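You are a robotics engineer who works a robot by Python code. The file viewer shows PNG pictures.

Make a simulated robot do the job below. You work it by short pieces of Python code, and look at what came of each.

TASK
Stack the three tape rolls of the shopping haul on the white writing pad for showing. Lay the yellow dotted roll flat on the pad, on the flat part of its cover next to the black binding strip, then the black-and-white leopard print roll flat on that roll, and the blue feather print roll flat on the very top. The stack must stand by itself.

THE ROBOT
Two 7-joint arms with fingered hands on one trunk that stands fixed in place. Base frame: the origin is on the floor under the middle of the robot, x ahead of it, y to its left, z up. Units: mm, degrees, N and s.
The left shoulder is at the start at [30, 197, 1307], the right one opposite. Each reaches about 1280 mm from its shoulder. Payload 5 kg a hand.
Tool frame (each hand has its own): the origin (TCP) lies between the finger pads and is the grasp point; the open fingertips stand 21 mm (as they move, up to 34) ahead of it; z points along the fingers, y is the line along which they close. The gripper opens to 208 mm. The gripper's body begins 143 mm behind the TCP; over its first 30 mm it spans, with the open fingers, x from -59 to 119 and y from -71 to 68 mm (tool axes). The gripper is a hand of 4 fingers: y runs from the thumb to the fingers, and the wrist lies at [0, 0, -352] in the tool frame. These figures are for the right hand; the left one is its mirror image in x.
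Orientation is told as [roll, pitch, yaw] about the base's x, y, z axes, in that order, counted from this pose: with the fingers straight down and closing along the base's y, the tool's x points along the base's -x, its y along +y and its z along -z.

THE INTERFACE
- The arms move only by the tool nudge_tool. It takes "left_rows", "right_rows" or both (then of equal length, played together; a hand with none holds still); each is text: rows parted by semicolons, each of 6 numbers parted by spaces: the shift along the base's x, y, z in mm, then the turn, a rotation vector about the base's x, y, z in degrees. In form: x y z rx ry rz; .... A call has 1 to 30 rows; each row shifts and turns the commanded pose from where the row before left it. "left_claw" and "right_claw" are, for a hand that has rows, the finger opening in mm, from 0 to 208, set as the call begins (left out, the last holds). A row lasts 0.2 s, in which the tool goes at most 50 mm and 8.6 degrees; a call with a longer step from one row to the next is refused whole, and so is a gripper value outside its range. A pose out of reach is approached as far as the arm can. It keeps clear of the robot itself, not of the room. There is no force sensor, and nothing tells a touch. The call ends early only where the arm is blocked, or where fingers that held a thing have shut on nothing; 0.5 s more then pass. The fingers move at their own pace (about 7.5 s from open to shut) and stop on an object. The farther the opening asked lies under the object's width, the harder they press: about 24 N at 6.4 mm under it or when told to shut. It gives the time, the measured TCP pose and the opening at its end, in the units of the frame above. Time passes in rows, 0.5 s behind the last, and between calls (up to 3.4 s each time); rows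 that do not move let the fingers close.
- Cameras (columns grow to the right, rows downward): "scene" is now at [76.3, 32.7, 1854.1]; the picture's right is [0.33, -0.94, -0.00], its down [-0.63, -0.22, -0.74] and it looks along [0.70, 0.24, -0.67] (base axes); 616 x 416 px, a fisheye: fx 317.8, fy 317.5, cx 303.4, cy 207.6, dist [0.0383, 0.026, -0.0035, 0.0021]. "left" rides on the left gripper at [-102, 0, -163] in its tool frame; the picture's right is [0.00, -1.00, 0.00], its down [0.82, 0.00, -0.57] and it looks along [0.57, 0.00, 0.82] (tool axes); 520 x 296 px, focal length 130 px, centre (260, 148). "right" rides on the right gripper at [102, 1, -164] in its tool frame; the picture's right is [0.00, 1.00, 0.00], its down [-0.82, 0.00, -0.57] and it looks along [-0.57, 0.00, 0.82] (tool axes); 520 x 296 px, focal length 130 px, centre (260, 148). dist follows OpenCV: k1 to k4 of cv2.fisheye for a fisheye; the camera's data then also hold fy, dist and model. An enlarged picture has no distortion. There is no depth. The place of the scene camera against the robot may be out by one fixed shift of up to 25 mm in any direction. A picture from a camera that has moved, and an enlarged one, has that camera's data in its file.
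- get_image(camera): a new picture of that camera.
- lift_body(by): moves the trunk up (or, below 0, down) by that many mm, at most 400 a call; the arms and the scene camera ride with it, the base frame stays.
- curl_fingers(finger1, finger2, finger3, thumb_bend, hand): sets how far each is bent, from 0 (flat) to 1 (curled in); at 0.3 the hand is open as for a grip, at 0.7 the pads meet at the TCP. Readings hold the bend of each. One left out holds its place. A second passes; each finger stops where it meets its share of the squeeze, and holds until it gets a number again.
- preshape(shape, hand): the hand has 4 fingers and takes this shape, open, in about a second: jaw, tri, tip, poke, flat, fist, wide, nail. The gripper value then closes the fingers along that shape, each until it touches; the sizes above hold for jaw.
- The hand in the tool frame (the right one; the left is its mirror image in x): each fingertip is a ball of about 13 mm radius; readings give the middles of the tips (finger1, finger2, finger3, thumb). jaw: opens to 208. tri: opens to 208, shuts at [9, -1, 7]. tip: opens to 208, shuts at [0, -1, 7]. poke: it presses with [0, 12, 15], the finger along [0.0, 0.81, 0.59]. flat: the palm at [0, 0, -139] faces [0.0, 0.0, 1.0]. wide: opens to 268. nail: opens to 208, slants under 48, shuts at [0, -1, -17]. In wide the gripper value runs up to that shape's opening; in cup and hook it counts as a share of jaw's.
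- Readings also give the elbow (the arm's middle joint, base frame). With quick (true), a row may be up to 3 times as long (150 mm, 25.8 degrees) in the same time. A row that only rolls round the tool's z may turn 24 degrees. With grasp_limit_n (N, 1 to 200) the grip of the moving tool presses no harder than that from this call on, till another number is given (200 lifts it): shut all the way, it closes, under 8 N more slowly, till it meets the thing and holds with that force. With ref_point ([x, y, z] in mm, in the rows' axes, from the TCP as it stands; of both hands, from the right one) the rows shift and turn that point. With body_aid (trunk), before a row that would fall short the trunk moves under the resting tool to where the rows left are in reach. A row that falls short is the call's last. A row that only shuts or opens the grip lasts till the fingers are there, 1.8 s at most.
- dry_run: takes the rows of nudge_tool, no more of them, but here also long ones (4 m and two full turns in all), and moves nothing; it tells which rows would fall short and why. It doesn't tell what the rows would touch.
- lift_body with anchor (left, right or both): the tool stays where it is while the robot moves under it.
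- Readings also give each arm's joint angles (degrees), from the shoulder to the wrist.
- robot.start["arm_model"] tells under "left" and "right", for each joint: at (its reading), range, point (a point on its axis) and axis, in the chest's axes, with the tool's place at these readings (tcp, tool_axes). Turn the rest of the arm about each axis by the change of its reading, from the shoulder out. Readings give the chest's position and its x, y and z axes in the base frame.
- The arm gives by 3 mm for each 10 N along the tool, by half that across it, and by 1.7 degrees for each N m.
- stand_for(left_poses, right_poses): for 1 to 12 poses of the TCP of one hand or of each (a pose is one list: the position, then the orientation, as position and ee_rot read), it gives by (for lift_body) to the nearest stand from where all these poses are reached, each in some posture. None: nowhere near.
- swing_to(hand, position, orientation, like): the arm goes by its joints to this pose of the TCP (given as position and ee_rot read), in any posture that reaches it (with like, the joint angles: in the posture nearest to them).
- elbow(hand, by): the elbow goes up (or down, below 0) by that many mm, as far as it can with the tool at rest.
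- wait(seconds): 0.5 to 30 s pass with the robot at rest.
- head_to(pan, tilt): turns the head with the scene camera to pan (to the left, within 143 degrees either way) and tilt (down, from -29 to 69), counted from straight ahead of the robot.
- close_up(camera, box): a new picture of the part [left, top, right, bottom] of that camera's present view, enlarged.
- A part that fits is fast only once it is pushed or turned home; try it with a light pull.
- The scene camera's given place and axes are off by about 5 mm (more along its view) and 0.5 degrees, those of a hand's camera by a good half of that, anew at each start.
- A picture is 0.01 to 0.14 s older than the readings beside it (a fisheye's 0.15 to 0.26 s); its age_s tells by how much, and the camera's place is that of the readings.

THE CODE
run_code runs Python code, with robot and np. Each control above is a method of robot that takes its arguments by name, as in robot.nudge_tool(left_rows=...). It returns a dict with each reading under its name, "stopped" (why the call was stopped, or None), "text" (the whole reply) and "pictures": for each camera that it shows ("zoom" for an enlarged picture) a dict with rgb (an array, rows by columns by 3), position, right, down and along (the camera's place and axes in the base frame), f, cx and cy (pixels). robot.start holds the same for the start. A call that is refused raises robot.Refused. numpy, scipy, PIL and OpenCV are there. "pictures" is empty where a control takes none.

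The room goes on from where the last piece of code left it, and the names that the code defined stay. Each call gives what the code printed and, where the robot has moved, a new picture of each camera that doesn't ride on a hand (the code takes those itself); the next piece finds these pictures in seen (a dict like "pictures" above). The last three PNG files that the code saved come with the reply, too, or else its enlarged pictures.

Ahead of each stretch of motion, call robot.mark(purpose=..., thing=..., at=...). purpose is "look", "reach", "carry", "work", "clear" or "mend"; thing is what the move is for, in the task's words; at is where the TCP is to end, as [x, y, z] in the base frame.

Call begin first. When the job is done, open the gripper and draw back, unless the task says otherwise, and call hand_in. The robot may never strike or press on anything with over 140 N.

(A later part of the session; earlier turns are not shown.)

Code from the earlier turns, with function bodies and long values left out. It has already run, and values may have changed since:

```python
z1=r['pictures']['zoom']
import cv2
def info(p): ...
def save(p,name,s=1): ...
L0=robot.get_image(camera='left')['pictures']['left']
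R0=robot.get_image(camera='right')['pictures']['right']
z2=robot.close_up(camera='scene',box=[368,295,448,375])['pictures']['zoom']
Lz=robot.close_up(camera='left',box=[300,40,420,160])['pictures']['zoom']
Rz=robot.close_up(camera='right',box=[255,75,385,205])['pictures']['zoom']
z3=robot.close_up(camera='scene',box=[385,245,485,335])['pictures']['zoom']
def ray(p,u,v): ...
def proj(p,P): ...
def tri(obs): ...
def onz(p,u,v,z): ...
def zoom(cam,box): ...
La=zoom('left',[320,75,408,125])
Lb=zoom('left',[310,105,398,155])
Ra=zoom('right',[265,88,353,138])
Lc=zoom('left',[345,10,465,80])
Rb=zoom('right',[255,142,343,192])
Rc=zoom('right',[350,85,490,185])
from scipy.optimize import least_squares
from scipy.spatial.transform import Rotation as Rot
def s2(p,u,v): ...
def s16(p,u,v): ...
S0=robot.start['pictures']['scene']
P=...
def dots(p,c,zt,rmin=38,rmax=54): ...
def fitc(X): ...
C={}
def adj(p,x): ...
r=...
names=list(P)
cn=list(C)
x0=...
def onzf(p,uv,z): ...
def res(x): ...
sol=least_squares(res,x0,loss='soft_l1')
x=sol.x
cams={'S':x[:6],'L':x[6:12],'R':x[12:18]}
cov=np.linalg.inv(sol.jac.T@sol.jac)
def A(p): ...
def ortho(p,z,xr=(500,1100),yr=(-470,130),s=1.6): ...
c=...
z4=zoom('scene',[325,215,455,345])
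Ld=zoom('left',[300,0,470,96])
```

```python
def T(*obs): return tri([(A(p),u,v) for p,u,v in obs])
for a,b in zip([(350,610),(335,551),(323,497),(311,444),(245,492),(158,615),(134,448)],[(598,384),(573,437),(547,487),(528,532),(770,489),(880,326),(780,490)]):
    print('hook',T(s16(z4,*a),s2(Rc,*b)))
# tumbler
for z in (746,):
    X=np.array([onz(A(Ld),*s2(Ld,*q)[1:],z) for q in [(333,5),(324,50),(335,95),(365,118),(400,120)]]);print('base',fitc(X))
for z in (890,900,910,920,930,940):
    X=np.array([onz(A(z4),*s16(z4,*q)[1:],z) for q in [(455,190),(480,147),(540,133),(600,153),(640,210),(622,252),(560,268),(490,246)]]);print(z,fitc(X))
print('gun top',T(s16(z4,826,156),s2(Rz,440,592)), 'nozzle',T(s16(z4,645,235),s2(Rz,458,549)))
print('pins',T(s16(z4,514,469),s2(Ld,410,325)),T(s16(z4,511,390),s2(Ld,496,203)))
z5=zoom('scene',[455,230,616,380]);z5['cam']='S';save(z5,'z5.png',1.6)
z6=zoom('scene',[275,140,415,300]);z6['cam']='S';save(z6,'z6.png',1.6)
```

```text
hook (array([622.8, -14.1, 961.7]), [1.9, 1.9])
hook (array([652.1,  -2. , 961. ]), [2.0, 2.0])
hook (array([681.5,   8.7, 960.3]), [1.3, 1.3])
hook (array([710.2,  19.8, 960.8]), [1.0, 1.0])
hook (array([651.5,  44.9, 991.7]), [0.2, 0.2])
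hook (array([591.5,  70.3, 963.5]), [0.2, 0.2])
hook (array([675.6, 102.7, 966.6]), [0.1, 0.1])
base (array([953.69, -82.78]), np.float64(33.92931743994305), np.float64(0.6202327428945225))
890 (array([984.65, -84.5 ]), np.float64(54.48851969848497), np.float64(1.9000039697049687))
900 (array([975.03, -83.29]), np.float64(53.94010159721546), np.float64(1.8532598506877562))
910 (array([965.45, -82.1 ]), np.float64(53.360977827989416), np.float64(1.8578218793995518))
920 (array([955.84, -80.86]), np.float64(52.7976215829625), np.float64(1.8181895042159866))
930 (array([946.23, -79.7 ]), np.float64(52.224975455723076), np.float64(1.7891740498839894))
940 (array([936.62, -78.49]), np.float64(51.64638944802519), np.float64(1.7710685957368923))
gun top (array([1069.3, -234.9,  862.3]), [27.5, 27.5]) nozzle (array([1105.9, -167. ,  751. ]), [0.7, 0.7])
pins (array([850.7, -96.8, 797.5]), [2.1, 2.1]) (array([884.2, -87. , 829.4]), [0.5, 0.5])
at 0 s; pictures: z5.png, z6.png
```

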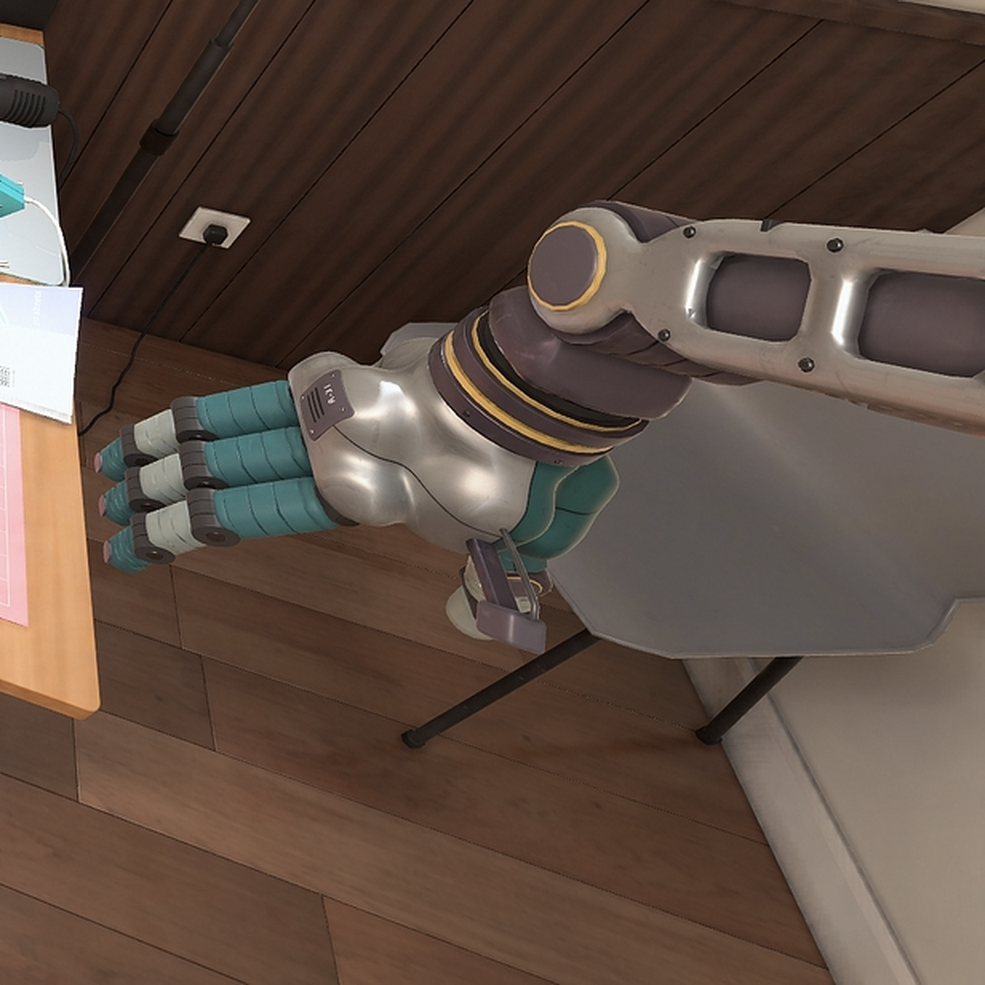

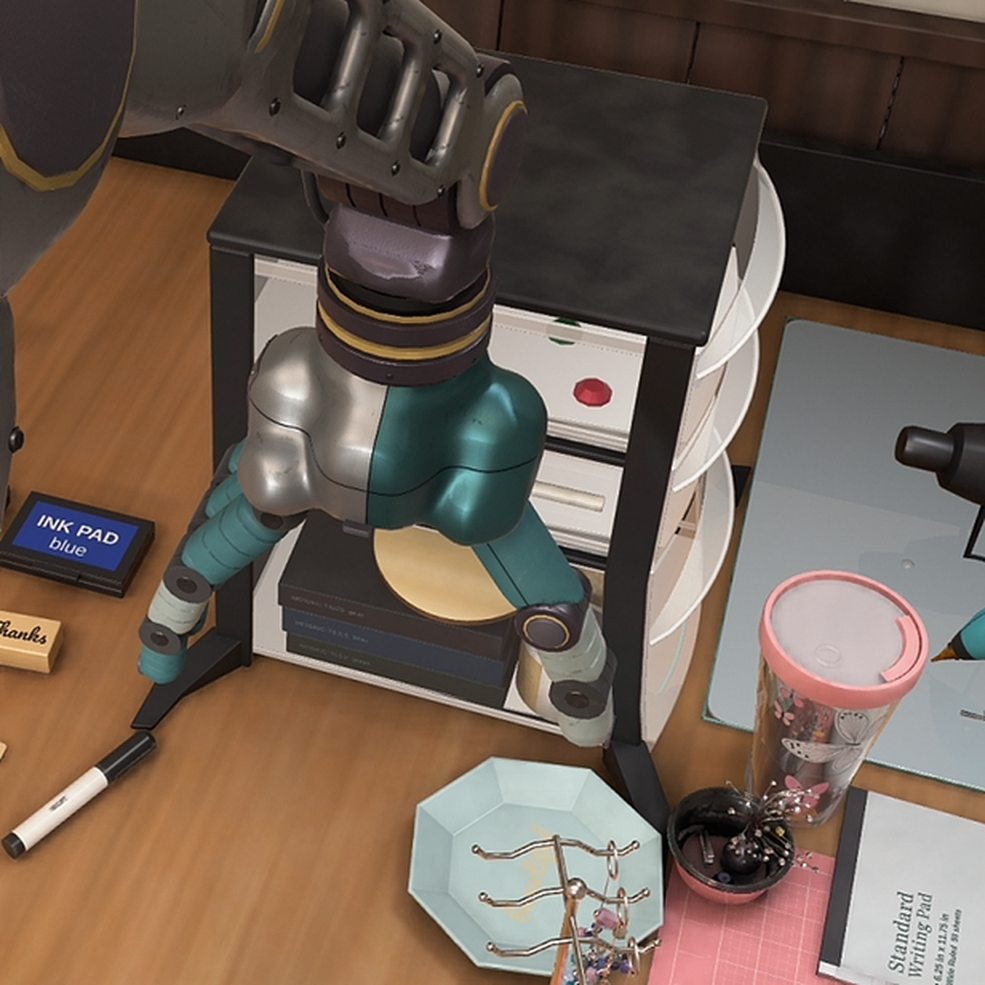

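```python
from scipy.interpolate import PchipInterpolator
cur=np.r_[robot.start['right_position'],0.0]
def rowstr(D): return '; '.join('%.2f %.2f %.2f 0 0 %.2f'%tuple(d) for d in D)
W=np.array([cur,[722,-197.5,870,-15],[722,-197.5,792,-15],[722,-197.5,850,-15],[800,-215,850,55],[879,-195,830,70],[879,-195,797,70],[879,-195,880,70],[621.5,-107,870,75],[621.5,-107,792,75],[621.5,-107,870,75],[879,-195,880,70],[879,-195,845,70],[879,-195,920,70],[601.6,-232.6,870,70],[601.6,-232.6,792,70],[700,-220,920,70],[879,-195,925,70],[879,-195,893,70],[879,-195,980,70],[680,-330,1050,50]])
r=robot.dry_run(right_rows=rowstr(np.diff(W,axis=0)));print(r['text'])
```

```text
every row is in reach
right fingertips at the last pose, as now bent (base frame): [[567.0, -282.0, 1044.0], [590.0, -254.0, 1044.0], [614.0, -225.0, 1044.0], [770.0, -405.0, 1047.0]]
at 0 s; pictures: scene
```

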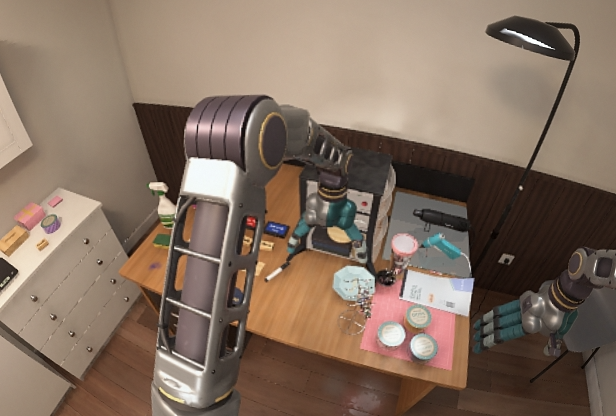

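```python
from scipy.interpolate import BSpline
state=robot.start
def path(ctrl,n):
    """smooth B-spline through control points (x,y,z,yaw) with eased timing"""
    ctrl=np.array(ctrl,float);k=min(3,len(ctrl)-1)
    t=np.r_[np.zeros(k),np.linspace(0,1,len(ctrl)-k+1),np.ones(k)]
    Q=BSpline(t,ctrl,k)(np.linspace(0,1,600))
    d=np.diff(Q,axis=0);s=np.r_[0,np.cumsum(np.sqrt((d[:,:3]**2).sum(1)+(4*d[:,3])**2))];s/=s[-1]
    u=np.linspace(0,1,n+1);e=3*u**2-2*u**3
    return np.stack([np.interp(e,s,Q[:,i]) for i in range(4)],1)
def show(r):
    print('t',r['t'],'stopped',r['stopped'])
    for k in ('position','ee_rot','opening','bend','fingertips','joint angles','elbow'): print(k,r['right_'+k])
    print('left',r['left_position'],'chest',r['chest position'])
def play(Q,**kw):
    global cur,state
    D=np.diff(np.round(Q,2),axis=0)
    r=robot.nudge_tool(right_rows=rowstr(D),**kw);cur=Q[-1].copy();state=r;show(r);return r
def go(ctrl,n,**kw): return play(path([cur]+list(ctrl),n),**kw)
def hand():
    p=robot.get_image(camera='right')['pictures']['right'];p['cam']='R';return p
robot.mark(purpose='reach',thing='yellow dotted roll',at=[722,-197.5,792])
r=go([[640,-300,1030,-8],[722,-197.5,950,-15],[722,-197.5,860,-15]],14,right_claw=134)
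H1=hand();save(H1,'H1.png',2);print(info(H1));st1=state
```

```text
t 4.0 stopped None
position [720.6, -195.6, 861.6]
ee_rot [0.1, 0.1, -14.9]
opening 133.0
bend [0.44, 0.44, 0.44, 0.44]
fingertips [[36.8, 78.5, 7.0], [0.6, 79.6, 7.5], [-37.5, 79.2, 8.4], [0.6, -82.3, 6.2]]
joint angles [-0.8, 52.2, -4.7, 93.9, -28.1, 36.4, -54.1]
elbow [433.9, -284.6, 1551.9]
left [735.6, 183.5, 1042.2] chest [6.9, 0.4, 1305.6]
{'position': array([ 622.3, -169.7, 1027.1]), 'right': array([0.26, 0.97, 0.  ]), 'down': array([ 0.79, -0.22,  0.57]), 'along': array([ 0.55, -0.15, -0.82]), 'f': 129.7, 'cx': 260.0, 'cy': 148.0, 'age_s': 0.098, 'cam': 'R'}
at 4 s; pictures: scene, H1.png
```

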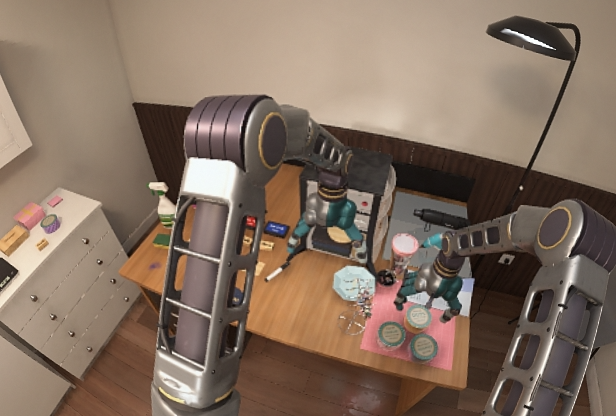

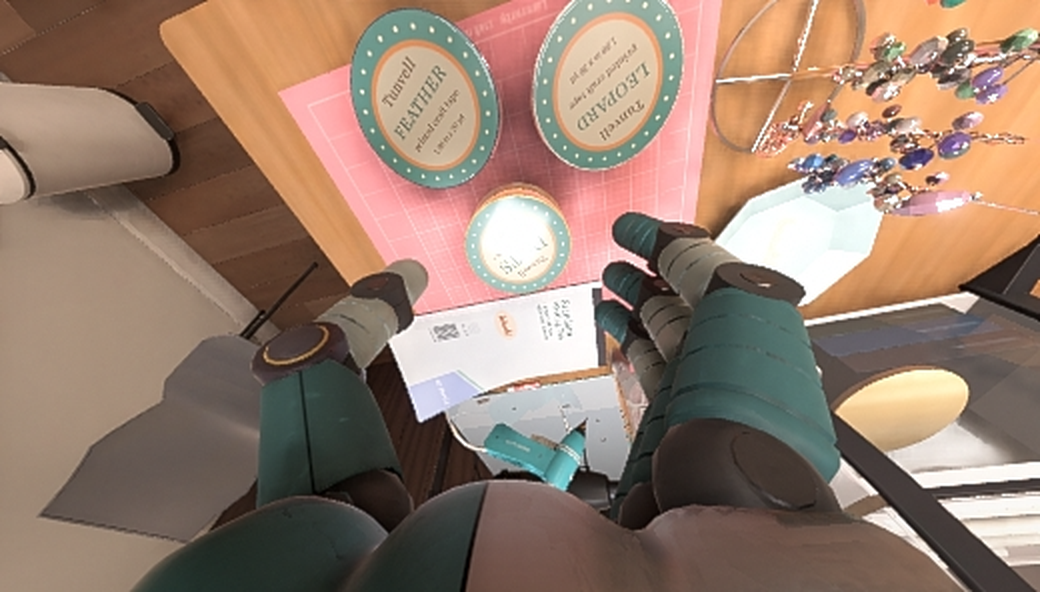

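```python
def hz(box):
    p=zoom('right',box);p['cam']='R';return p
H1d=hz([200,85,320,153]);H1a=hz([160,0,350,105]);H1p=hz([185,135,325,215])
save(H1d,'H1d.png',2);save(H1a,'H1a.png',2);save(H1p,'H1p.png',2)
def clean(p,d,z):
    while len(d)>5:
        X=np.array([onz(p,a,b,z) for a,b in d]);c,r,e=fitc(X)
        if e<0.6: break
        es=[np.std(np.linalg.norm(np.delete(X,j,0)[:,:2]-fitc(np.delete(X,j,0))[0],axis=1)) for j in range(len(X))]
        d=np.delete(d,int(np.argmin(es)),0)
    return d,c,r
for nm,p,c in [('dots',H1d,(722,-197.5)),('feather',H1a,(601.6,-232.6)),('leo',H1a,(621.5,-107))]:
    d=dots(p,np.array(c),794.3);d,c,r=clean(p,d,794.3);print(nm,len(d),c,r);C[nm].append((p,d))
```

```text
dots 24 [ 725.89 -199.38] 43.65305088490123
feather 24 [ 602.86 -234.73] 44.697548566200226
leo 22 [ 624.01 -106.69] 43.79003308011928
at 4 s; pictures: H1d.png, H1a.png, H1p.png
```

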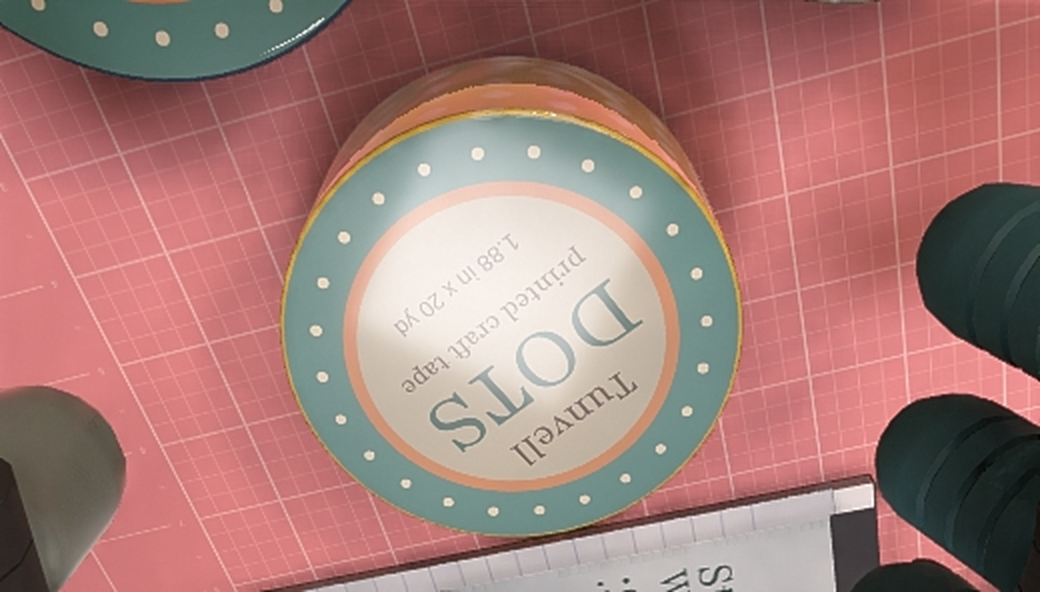

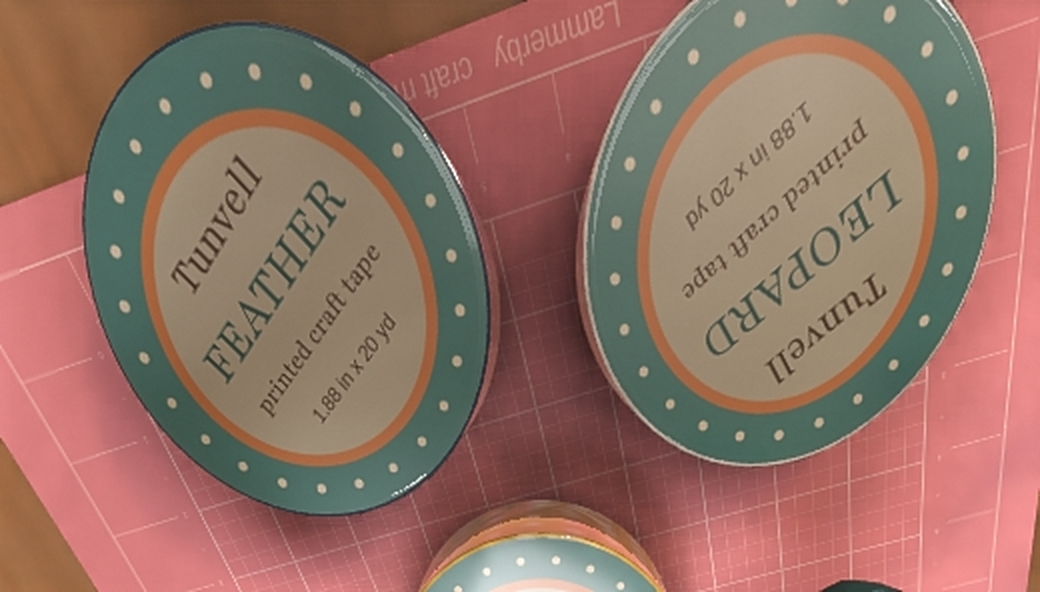

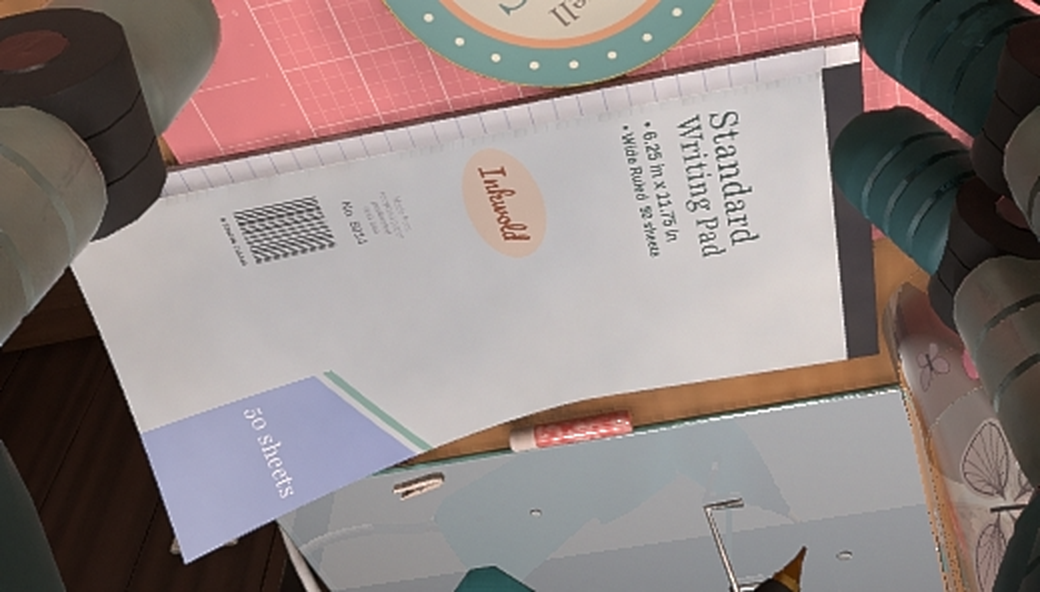

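```python
P['padNL'].append(s2(H1d,872,483));P['bindN'].append(s2(H1d,831,515))
P['padFL'].append(s2(H1p,879,354));P['bindF'].append(s2(H1p,847,359));P['covFR'].append(s2(H1p,186,564))
P['green'].append(s2(H1p,328,372));P['bul1'].append(s2(H1p,648,124));P['bul2'].append(s2(H1p,625,128))
P['b1'].append(s2(H1p,317,196));P['b2'].append(s2(H1p,337,246));P['b3'].append(s2(H1p,256,264));P['b4'].append(s2(H1p,233,213))
P['matNR'].append(s2(H1,278,91))
def adj(p,x):
    q=dict(p);B=np.stack([p['right'],p['down'],p['along']],1)
    if p['cam']!='S': x=np.r_[B@x[:3],B@x[3:6]]
    Rm=Rot.from_rotvec(np.radians(x[3:6])).as_matrix()
    q['position']=p['position']+x[:3]
    for k in ('right','down','along'): q[k]=Rm@p[k]
    return q
def solve():
    global cams,x,sol,PT,CS
    sol=least_squares(res,x,loss='soft_l1');x=sol.x
    cams={'S':x[:6],'L':x[6:12],'R':x[12:18]};print(cams,sol.cost)
    PT=dict(zip(names,x[18:18+3*len(names)].reshape(-1,3)));CS=dict(zip(cn,x[18+3*len(names):].reshape(-1,4)))
    for k in ('matNR','padNL','bindN','bindF','padFL','padNR','bul1','bul2','covFR'): print(k,PT[k])
    for k in CS: print(k,CS[k])
    cov=np.linalg.inv(sol.jac.T@sol.jac);print(np.sqrt(np.diag(cov))[-12:])
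solve()
```

```text
{'S': array([-13.09,  -5.95,  -5.47,   0.1 ,   0.11,   0.29]), 'L': array([ 1.86, -0.93, -8.57,  0.11,  0.07,  0.08]), 'R': array([ 0.94, -1.62,  0.62, -0.34,  0.23, -0.18])} 22.545240378272013
matNR [ 556.76 -358.16  751.77]
padNL [ 809.44 -114.93  756.34]
bindN [ 817.16 -127.31  757.23]
bindF [ 967.8  -132.14  757.68]
padFL [ 968.49 -119.93  757.24]
padNR [ 800.72 -413.46  755.99]
bul1 [ 824.37 -188.68  757.32]
bul2 [ 823.34 -196.11  757.87]
covFR [ 959.6  -418.39  809.6 ]
dots [ 724.63 -197.14  798.29   42.83]
feather [ 604.41 -232.2   798.15   43.67]
leo [ 624.46 -106.93  798.29   42.8 ]
[2.13 1.93 2.77 0.11 2.26 2.05 2.78 0.1  2.31 2.12 2.76 0.14]
at 4 s; pictures: none, as the robot has not moved
```

```python
robot.mark(purpose='reach',thing='yellow dotted roll',at=[725,-197.5,784])
r=go([[725,-197.5,825,-15],[725,-197.5,784,-15]],6)
H2=hand();save(H2,'H2.png',2)
H2d=hz([180,100,340,191]);d=dots(A(H2d),np.array([724.6,-197]),798.3);print(clean(A(H2d),d,798.3)[1:])
assert r['stopped'] is None
r=play(np.array([cur,cur]),right_claw=0,grasp_limit_n=18)
H3=hand();save(H3,'H3.png',2)
H3d=hz([180,100,340,191]);d=dots(A(H3d),np.array([724.6,-197]),798.3);print(clean(A(H3d),d,798.3)[1:]);st3=state
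```

```text
t 5.7 stopped None
position [723.5, -196.5, 785.2]
ee_rot [0.1, 0.2, -14.9]
opening 133.0
bend [0.44, 0.44, 0.44, 0.44]
fingertips [[36.8, 78.5, 7.0], [0.6, 79.6, 7.5], [-37.5, 79.2, 8.4], [0.6, -82.3, 6.2]]
joint angles [0.7, 59.5, -5.6, 90.6, -29.1, 32.1, -53.6]
elbow [462.4, -279.9, 1496.0]
left [735.7, 183.5, 1042.2] chest [7.1, 0.3, 1305.6]
(array([ 723.81, -196.57]), np.float64(42.632308892238036))
t 8.9 stopped None
position [723.4, -196.8, 785.3]
ee_rot [0.2, 0.1, -14.9]
opening 86.9
bend [0.57, 0.52, 0.56, 0.52]
fingertips [[37.0, 48.2, 8.5], [-0.3, 60.2, 7.4], [-36.8, 47.6, 7.6], [0.0, -63.4, 5.8]]
joint angles [0.7, 59.4, -5.7, 90.7, -29.2, 31.9, -53.6]
elbow [462.4, -279.9, 1496.0]
left [735.7, 183.5, 1042.1] chest [7.1, 0.3, 1305.5]
(array([ 723.23, -198.37]), np.float64(42.57240726382173))
at 9 s; pictures: scene, H2.png, H3.png
```

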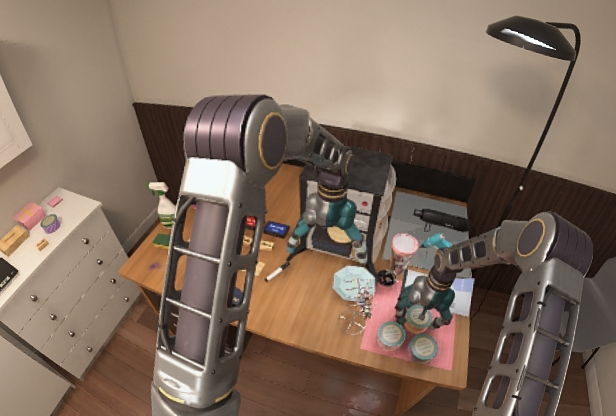

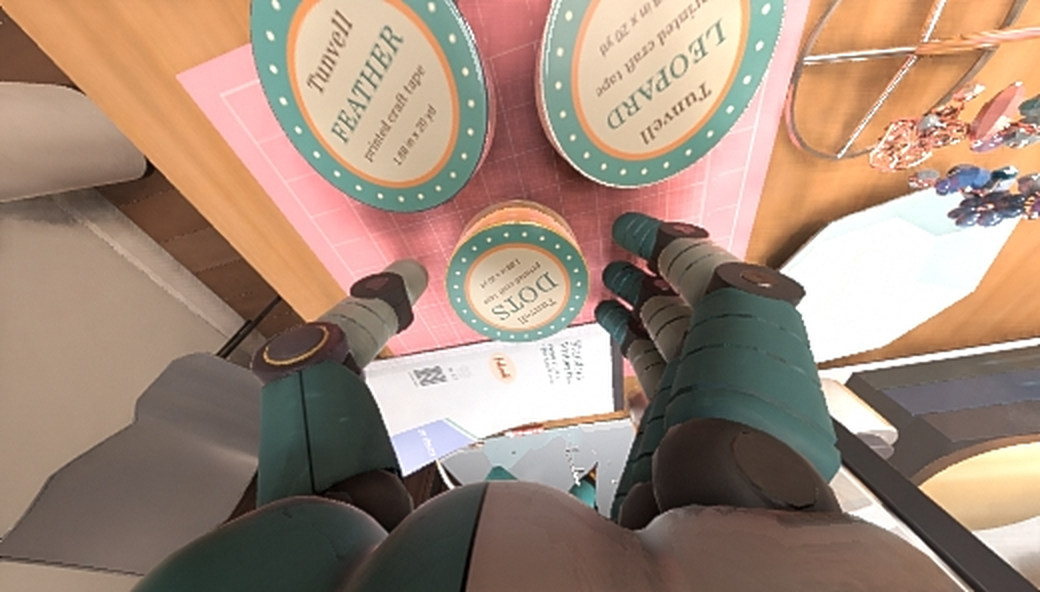

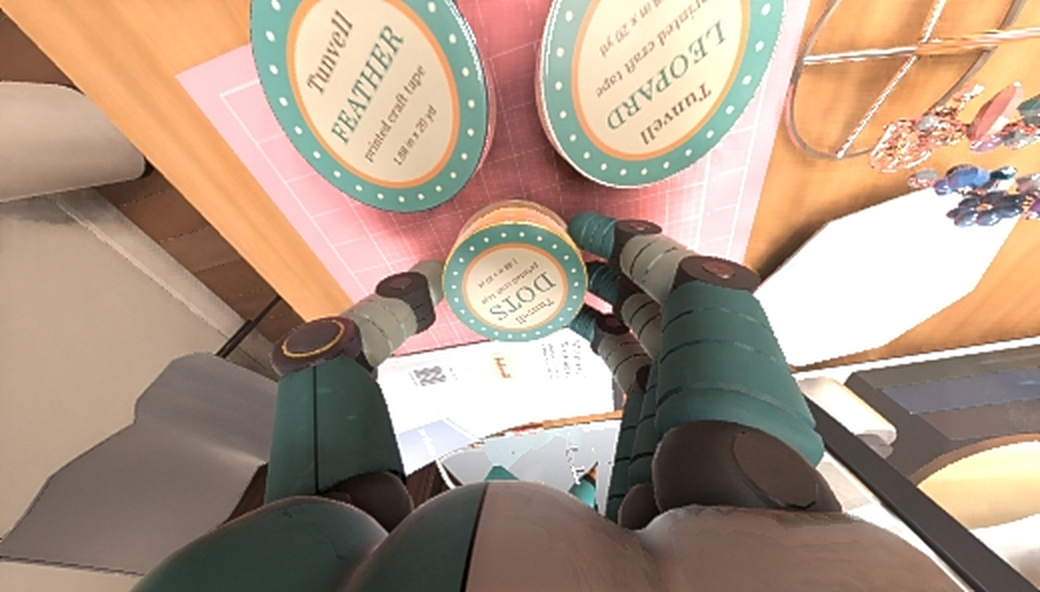

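```python
Rdown=np.diag([-1.,1,-1])
def toolR(rot): return Rot.from_euler('xyz',rot,degrees=True).as_matrix()@Rdown
def intool(p,u,v,st,xt):
    o,d=ray(A(p),u,v);Rm=toolR(st['right_ee_rot']);o=Rm.T@(o-np.array(st['right_position']));d=Rm.T@d
    return o+d*(xt-o[0])/d[0]
for q,xt in [((638,227),51),((716,272),53),((408,286),16),((315,340),19)]: print(intool(*s2(H3,*q),st3,xt))
for q,xt in [((682,229),51),((759,281),53),((384,285),16),((297,348),19)]: print(intool(*s2(H2,*q),st3,xt))
def handpts(open_=False,roll=False):
    pts=[]
    f=[(80,8),(92,-24),(98,-62),(52,-140)] if open_ else [(60,8),(76,-22),(88,-60),(52,-140)]
    t=[(-82,6),(-94,-24),(-102,-62),(-50,-145)] if open_ else [(-63,6),(-78,-22),(-92,-60),(-50,-145)]
    for xs,ch,r in [((-37,0,37),f,16),((0,),t,19)]:
        for xx in xs:
            for a,b in zip(ch,ch[1:]):
                for s in np.linspace(0,1,6): pts.append([xx,a[0]+s*(b[0]-a[0]),a[1]+s*(b[1]-a[1]),r])
    for xx in np.linspace(-50,50,6):
        for yy in np.linspace(-62,62,7):
            for zz in (-148,-180,-215): pts.append([xx,yy,zz,13])
    pts+= [[102,yy,-164,22] for yy in (-20,0,20)]
    if roll: pts+=[[47*np.cos(a),47*np.sin(a),zz,4] for a in np.linspace(0,6.28,24) for zz in (-10,10,30)]
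    return np.array(pts)
def cyl(X,c,r0,r1,z0,z1):
    rr=r0+(r1-r0)*np.clip((X[:,2]-z0)/(z1-z0),0,1)
    dr=np.linalg.norm(X[:,:2]-c,axis=1)-rr;dz=X[:,2]-z1
    return np.where((dr>0)&(dz>0),np.hypot(dr,dz),np.maximum(dr,dz))
OB={'tumbler':((957,-81),37,54,750,928),'pins':((872,-58),46,46,750,838),'hook1':((625,2),22,22,830,972),'hook2':((655,12),22,22,830,972),'hook4':((700,28),30,30,830,972),
'leo':((624.4,-107),51,51,750,798.5),'feather':((604.4,-232.2),52,52,750,798.5),'curl':((950,-410),25,25,750,812),'gun':((1100,-260),70,70,750,890)}
def clear(Q,open_=False,roll=False):
    hp=handpts(open_,roll);out={}
    for i,q in enumerate(Q):
        X=hp[:,:3]@toolR([0,0,q[3]]).T+q[:3]
        for k,o in OB.items():
            d=(cyl(X,*o)-hp[:,3]).min()
            if d<out.get(k,(1e9,))[0]: out[k]=(round(float(d),1),i)
    return out
ctrl=[[730,-199,845,-15],[790,-222,860,45],[850,-215,845,70],[883,-194,835,70],[883,-194,808,70]]
Q=path([cur]+ctrl,18);print(Q);print(np.abs(np.diff(Q,axis=0)).max(0));print(clear(Q,False,True))
for yaw in (50,60,70,80): print(yaw,clear([[883,-194,z,yaw] for z in range(790,960,10)],True))
```

```text
[ 51.    67.   -24.08]
[ 53.    76.4  -77.35]
[ 16.   -66.8  -29.83]
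[ 19.   -90.49 -79.11]
[ 51.    89.95 -27.17]
[ 53.    87.99 -83.97]
[ 16.   -81.69 -28.83]
[ 19.   -94.74 -84.19]
[[ 725.   -197.5   784.    -15.  ]
 [ 725.36 -197.61  787.91  -14.96]
 [ 726.85 -198.1   798.69  -14.35]
 [ 730.29 -199.3   813.12  -12.07]
 [ 735.85 -201.23  826.5    -7.66]
 [ 742.97 -203.65  836.81   -1.57]
 [ 751.23 -206.32  844.15    5.68]
 [ 760.37 -209.09  849.05   13.71]
 [ 770.28 -211.8   852.01   22.23]
 [ 780.9  -214.28  853.48   30.96]
 [ 792.41 -216.26  853.94   39.64]
 [ 805.08 -217.38  853.45   47.98]
 [ 819.23 -217.12  851.71   55.66]
 [ 835.38 -214.65  848.37   62.23]
 [ 853.68 -208.87  843.47   66.97]
 [ 871.11 -200.77  835.8    69.36]
 [ 880.78 -195.36  822.81   69.96]
 [ 882.88 -194.08  811.93   70.  ]
 [ 883.   -194.    808.     70.  ]]
[18.3   8.1  14.42  8.73]
{'tumbler': (26.7, 18), 'pins': (25.1, 18), 'hook1': (98.3, 0), 'hook2': (90.3, 0), 'hook4': (85.5, 0), 'leo': (16.6, 0), 'feather': (22.5, 0), 'curl': (132.2, 12), 'gun': (46.0, 18)}
50 {'tumbler': (18.9, 0), 'pins': (-1.9, 0), 'hook1': (188.2, 12), 'hook2': (171.4, 12), 'hook4': (139.5, 0), 'leo': (107.7, 0), 'feather': (129.7, 0), 'curl': (110.8, 0), 'gun': (49.9, 4)}
60 {'tumbler': (19.8, 0), 'pins': (13.3, 0), 'hook1': (185.5, 12), 'hook2': (166.3, 12), 'hook4': (137.0, 12), 'leo': (110.2, 0), 'feather': (120.7, 0), 'curl': (125.3, 0), 'gun': (40.5, 0)}
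70 {'tumbler': (16.9, 0), 'pins': (28.1, 5), 'hook1': (181.5, 0), 'hook2': (164.6, 12), 'hook4': (139.3, 0), 'leo': (114.7, 0), 'feather': (115.8, 0), 'curl': (141.0, 0), 'gun': (36.1, 3)}
80 {'tumbler': (9.9, 0), 'pins': (43.4, 5), 'hook1': (182.3, 12), 'hook2': (167.6, 0), 'hook4': (146.5, 12), 'leo': (111.7, 0), 'feather': (115.3, 0), 'curl': (154.3, 0), 'gun': (37.2, 4)}
at 9 s; pictures: none, as the robot has not moved
```

```python
robot.mark(purpose='carry',thing='yellow dotted roll',at=[883,-195,790])
r=go([[730,-199,845,-15],[790,-220,860,42],[850,-213,845,66],[883,-195,835,66],[883,-195,808,66]],18)
H4=hand();save(H4,'H4.png',2);st4=state
H4d=hz([180,100,340,191]);save(H4d,'H4d.png',2)
def label_pose(p,guess,r0):
    p=A(p);d=dots(p,np.array(guess[:2]),guess[2]);d,c,r=clean(p,d,guess[2])
    def f(v):
        n=np.array([v[3],v[4],1]);n/=np.linalg.norm(n);out=[]
        for a,b in d:
            o,e=ray(p,a,b);X=o+e*((v[:3]-o)@n)/(e@n);out.append(np.linalg.norm(X-v[:3])-r0)
        return out
    # use the equal spacing of the 24 dots (PnP)
    X=np.array([onz(p,a,b,guess[2]) for a,b in d]);ang=np.arctan2(X[:,1]-c[1],X[:,0]-c[0])
    ph=np.angle(np.exp(24j*ang).sum())/24;k=np.round((ang-ph)/(np.pi/12))*np.pi/12+ph
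    M=np.c_[r0*np.cos(k),r0*np.sin(k),0*k]
    s=least_squares(lambda v:(proj(p,Rot.from_rotvec(np.radians(v[3:])).apply(M)+v[:3])-d).ravel(),np.r_[c,guess[2],0,0,0],loss='soft_l1')
    return s.x,len(d),round(float(np.abs(s.fun).max()),2)
print('before',label_pose(H2d,[724,-197,798.3],42.75))
print('grip',label_pose(H3d,[724,-197,798.3],42.75))
print('now',label_pose(H4d,[883,-195,822],42.75))
zs=zoom('scene',[360,220,500,370]);save(zs,'zs.png',1.6)
```

```text
t 13.1 stopped None
position [882.9, -192.9, 809.6]
ee_rot [0.2, 0.1, 65.9]
opening 86.9
bend [0.57, 0.52, 0.56, 0.52]
fingertips [[37.0, 48.2, 8.5], [-0.3, 60.2, 7.4], [-36.8, 47.6, 7.6], [0.0, -63.4, 5.8]]
joint angles [10.1, 73.7, 16.3, 54.2, -43.0, 58.6, -136.6]
elbow [495.9, -299.5, 1370.2]
left [734.5, 180.8, 1043.4] chest [7.1, -0.2, 1304.8]
before (array([ 724.06, -196.65,  797.9 ,   -0.02,    0.02,    0.01]), 24, 0.26)
grip (array([ 723.62, -198.47,  797.76,   -0.15,    0.13,   -0.06]), 24, 0.16)
now (array([ 883.68, -194.74,  822.94,   -0.25,   -0.36,   -0.11]), 19, 0.24)
at 13 s; pictures: scene, H4.png, H4d.png, zs.png
```

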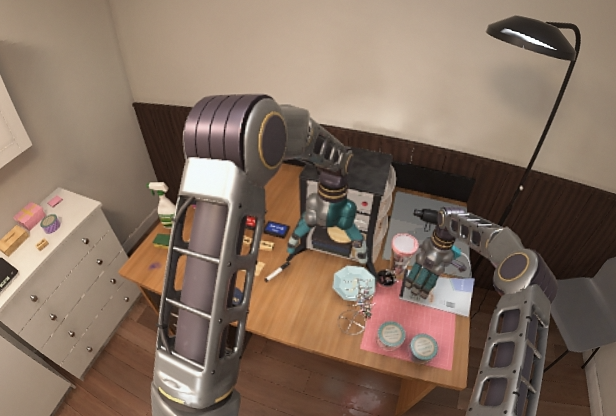

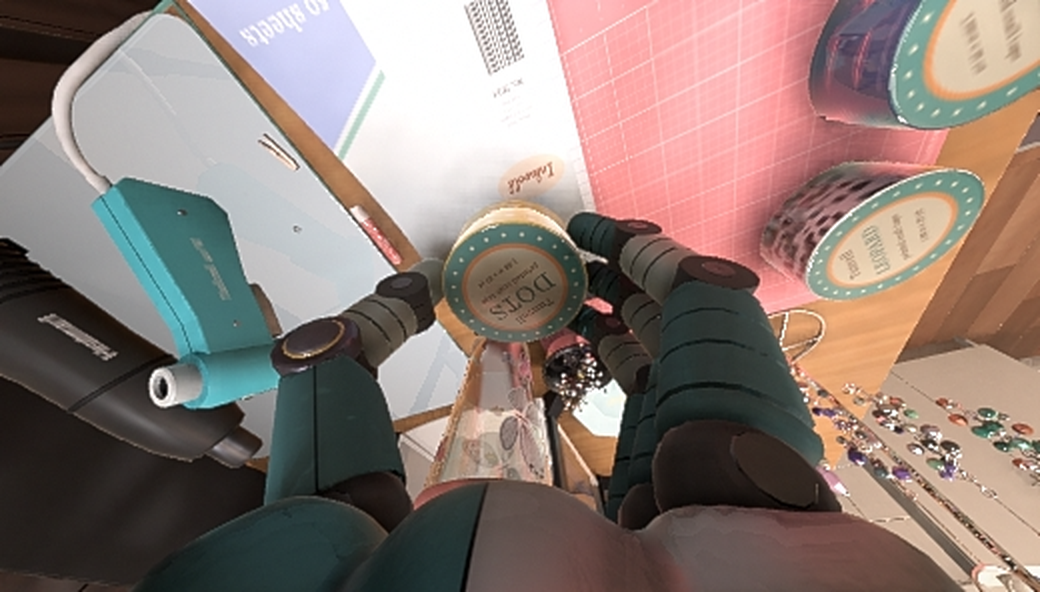

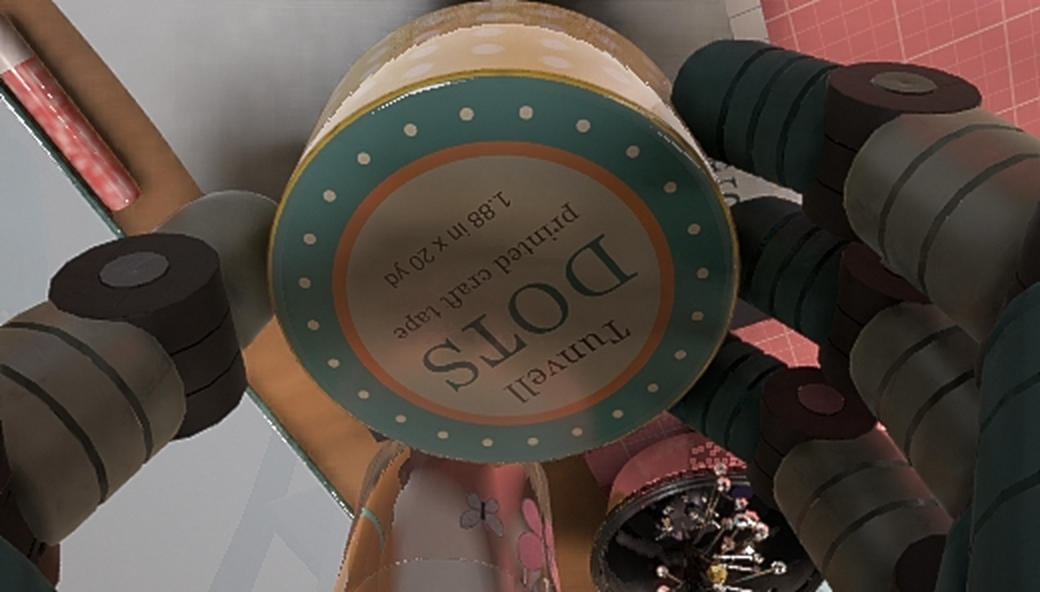

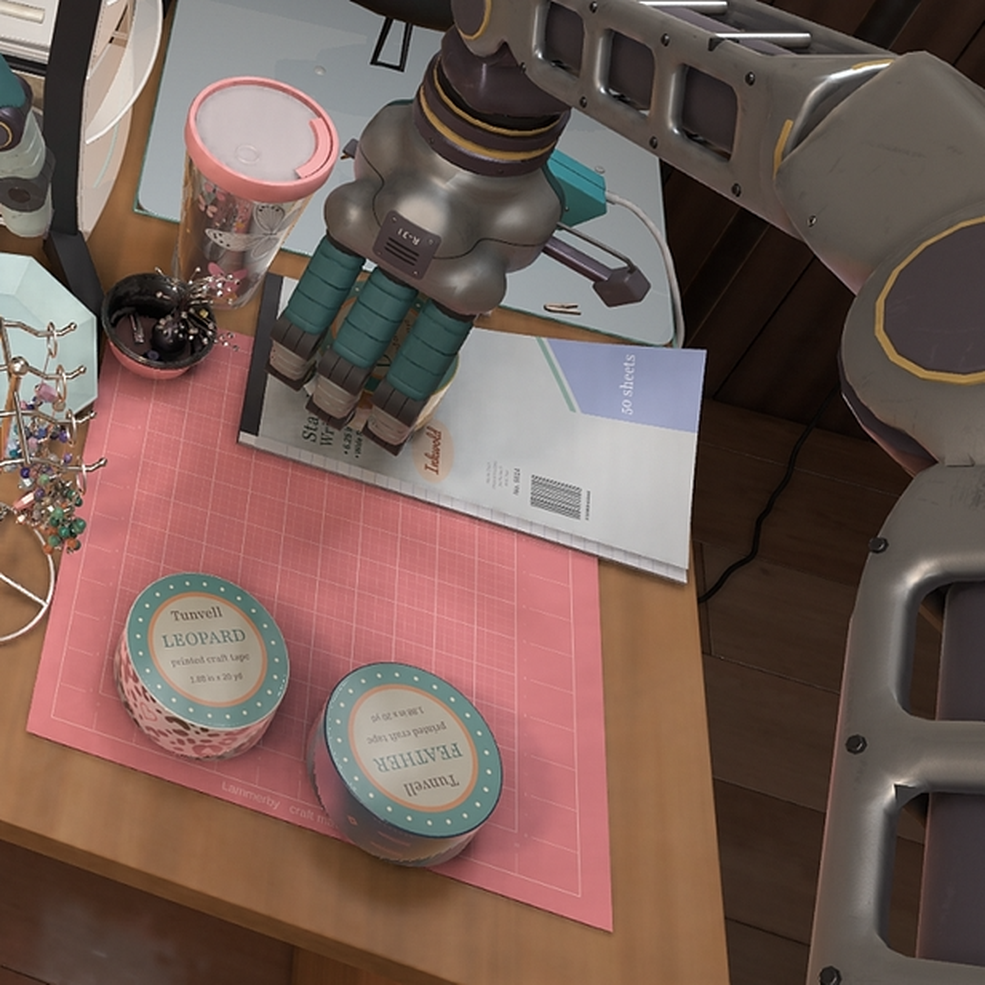

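```python
robot.mark(purpose='carry',thing='yellow dotted roll',at=[883,-194.5,788.5])
r=go([[883,-194.5,788.5,66]],5)
H5d=hz([180,100,340,191]);lp=label_pose(H5d,[883,-195,803],42.75);print('down',lp)
assert r['stopped'] is None and lp[0][2]<806
robot.mark(purpose='clear',thing='yellow dotted roll',at=[883,-194.5,788.5])
r=play(np.array([cur,cur]),right_claw=128)
H6=hand();save(H6,'H6.png',2)
H6d=hz([180,100,340,191]);save(H6d,'H6d.png',2);lp1=label_pose(H6d,[883,-195,803],42.75);print('free',lp1)
```

```text
t 14.3 stopped None
position [882.9, -193.1, 791.8]
ee_rot [0.2, 0.1, 66.0]
opening 86.9
bend [0.57, 0.52, 0.56, 0.52]
fingertips [[37.0, 48.2, 8.5], [-0.3, 60.2, 7.4], [-36.8, 47.6, 7.6], [0.0, -63.4, 5.8]]
joint angles [10.3, 75.5, 16.1, 52.9, -43.1, 58.0, -136.9]
elbow [497.0, -293.2, 1356.2]
left [734.3, 181.1, 1043.8] chest [6.7, -0.1, 1304.8]
down (array([ 884.37, -194.83,  805.08,   -0.27,   -0.15,   -0.07]), 17, 0.24)
t 15.9 stopped None
position [883.5, -193.3, 790.4]
ee_rot [0.2, 0.1, 66.0]
opening 128.0
bend [0.46, 0.45, 0.46, 0.45]
fingertips [[36.3, 75.8, 8.4], [-0.3, 77.2, 8.0], [-37.4, 75.8, 8.1], [-0.2, -81.0, 5.1]]
joint angles [10.3, 75.5, 16.1, 53.0, -43.2, 57.8, -136.9]
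elbow [501.4, -293.5, 1355.8]
left [734.6, 181.1, 1043.6] chest [7.0, -0.2, 1304.7]
free (array([ 885.76, -194.26,  805.91,   -0.3 ,    0.03,   -0.03]), 21, 0.27)
at 16 s; pictures: scene, H6.png, H6d.png
```

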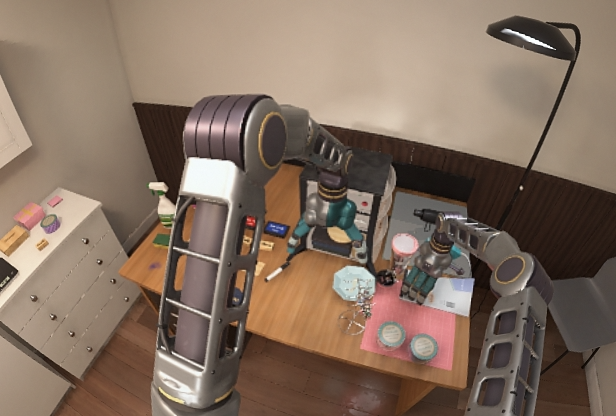

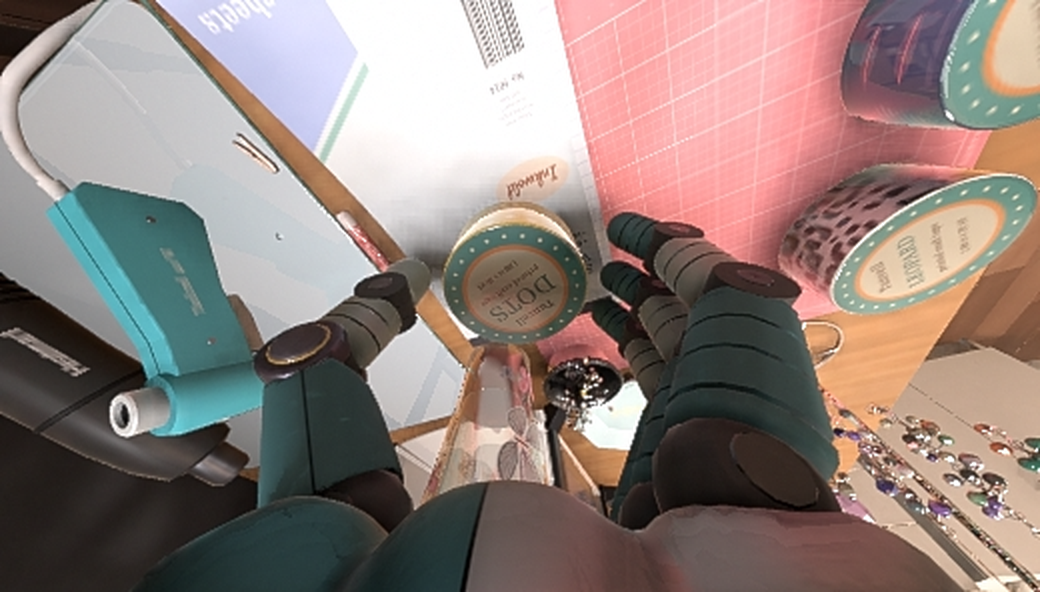

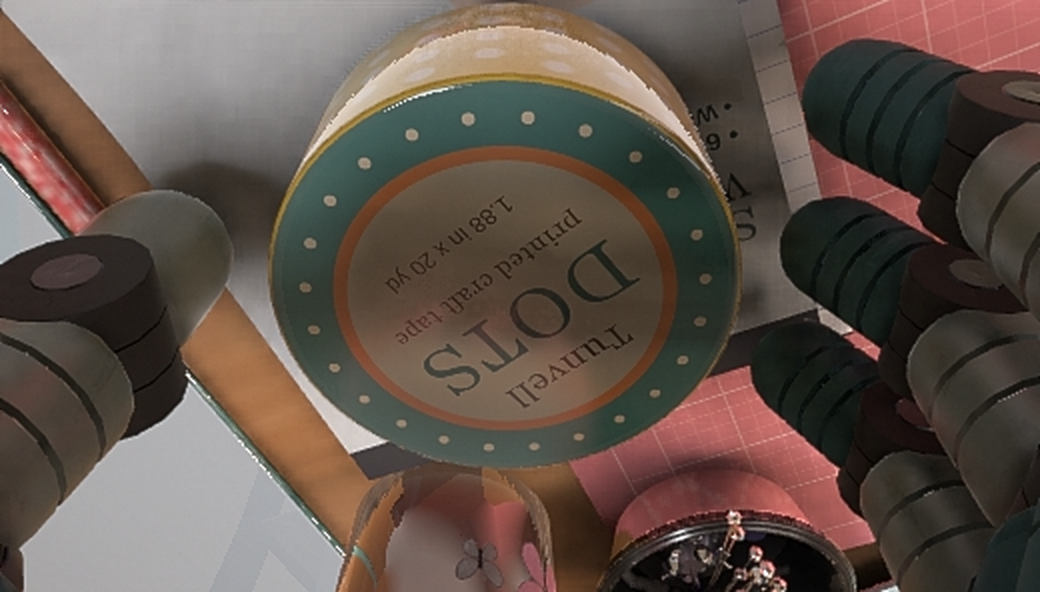

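```python
OB['stack']=((885,-194.3),51,51,750,806)
for yaw in (66,72,78): print(yaw,clear([[624.5,-108,z,yaw] for z in range(784,900,8)],True))
ctrl=[[883,-195.5,850,66],[860,-195,895,66],[690,-150,900,72],[625,-108,890,72],[625,-108,842,72]]
Q=path([cur]+ctrl,15);print(Q);print(np.linalg.norm(np.diff(Q,axis=0)[:,:3],axis=1).max());print(clear(path([cur]+ctrl,80),True))
print(robot.dry_run(right_rows=rowstr(np.diff(Q,axis=0)))['text'])
```

```text
66 {'tumbler': (176.0, 11), 'pins': (114.6, 0), 'hook1': (15.8, 5), 'hook2': (37.0, 0), 'hook4': (62.2, 5), 'leo': (12.5, 0), 'feather': (60.5, 2), 'curl': (306.8, 0), 'gun': (309.0, 6), 'stack': (108.8, 0)}
72 {'tumbler': (169.7, 11), 'pins': (106.4, 0), 'hook1': (20.3, 0), 'hook2': (39.0, 5), 'hook4': (60.1, 5), 'leo': (12.4, 0), 'feather': (64.2, 0), 'curl': (311.8, 0), 'gun': (308.2, 0), 'stack': (108.1, 0)}
78 {'tumbler': (164.8, 11), 'pins': (99.3, 0), 'hook1': (22.7, 0), 'hook2': (38.9, 5), 'hook4': (55.8, 0), 'leo': (12.3, 0), 'feather': (55.6, 0), 'curl': (318.0, 0), 'gun': (308.8, 0), 'stack': (109.0, 0)}
[[ 883.   -194.5   788.5    66.  ]
 [ 882.98 -194.58  793.3    66.  ]
 [ 882.6  -194.77  806.8    66.  ]
 [ 880.7  -194.92  827.58   66.02]
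 [ 873.74 -194.39  853.47   66.11]
 [ 853.65 -191.05  876.91   66.55]
 [ 822.02 -184.04  889.03   67.47]
 [ 786.95 -174.96  894.63   68.58]
 [ 751.2  -164.4   896.91   69.69]
 [ 716.43 -152.54  897.07   70.66]
 [ 684.23 -139.38  895.67   71.36]
 [ 656.26 -125.79  890.72   71.78]
 [ 635.79 -114.53  877.98   71.96]
 [ 626.94 -109.22  860.1    72.  ]
 [ 625.11 -108.07  846.8    72.  ]
 [ 625.   -108.    842.     72.  ]]
37.349099494884804
{'tumbler': (18.0, 0), 'pins': (22.5, 3), 'hook1': (24.7, 80), 'hook2': (41.9, 80), 'hook4': (62.1, 80), 'leo': (29.3, 80), 'feather': (71.5, 80), 'curl': (134.0, 0), 'gun': (37.1, 0), 'stack': (9.7, 13)}
every row is in reach
right fingertips at the last pose, as now bent (base frame): [[540.0, -118.0, 837.0], [551.0, -83.0, 837.0], [563.0, -48.0, 837.0], [700.0, -131.0, 839.0]]
at 16 s; pictures: scene
```

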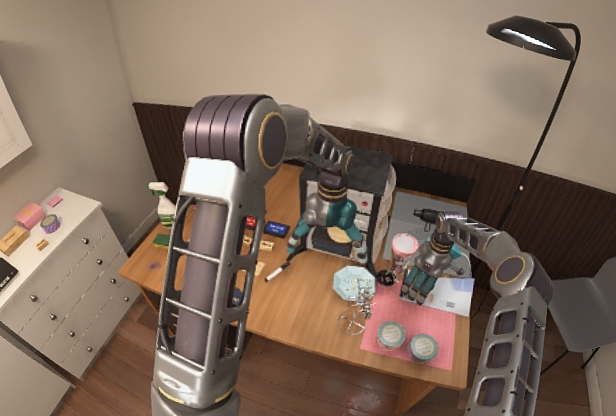

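```python
robot.mark(purpose='reach',thing='black-and-white leopard print roll',at=[624,-108,784])
r=go([[884,-195.5,858,66],[866,-196,895,66],[690,-152,895,75],[624,-108.5,890,75],[624,-108.5,842,75]],15,right_claw=132)
H7=hand();save(H7,'H7.png',2)
H7d=hz([190,85,330,165]);lp2=label_pose(H7d,[624,-107,798],42.72);print('leo',lp2)
zs=zoom('scene',[320,220,490,380]);zs['cam']='S';save(zs,'zs.png',1.6)
Ls=zoom('left',[250,20,520,200]);save(Ls,'Ls.png',2)
```

```text
t 19.3 stopped None
position [623.2, -108.0, 844.8]
ee_rot [0.0, -0.1, 75.0]
opening 130.0
bend [0.45, 0.45, 0.45, 0.45]
fingertips [[36.8, 79.1, 7.4], [0.0, 79.3, 8.0], [-37.1, 78.0, 8.4], [0.0, -81.2, 6.2]]
joint angles [2.9, 51.1, 9.3, 109.2, -55.0, 33.8, -111.9]
elbow [430.1, -301.7, 1553.4]
left [734.4, 181.3, 1043.7] chest [6.0, 1.0, 1305.7]
leo (array([ 626.3 , -105.41,  797.68,   -0.12,   -0.16,   -0.05]), 24, 0.17)
at 19 s; pictures: scene, H7.png, zs.png, Ls.png
```

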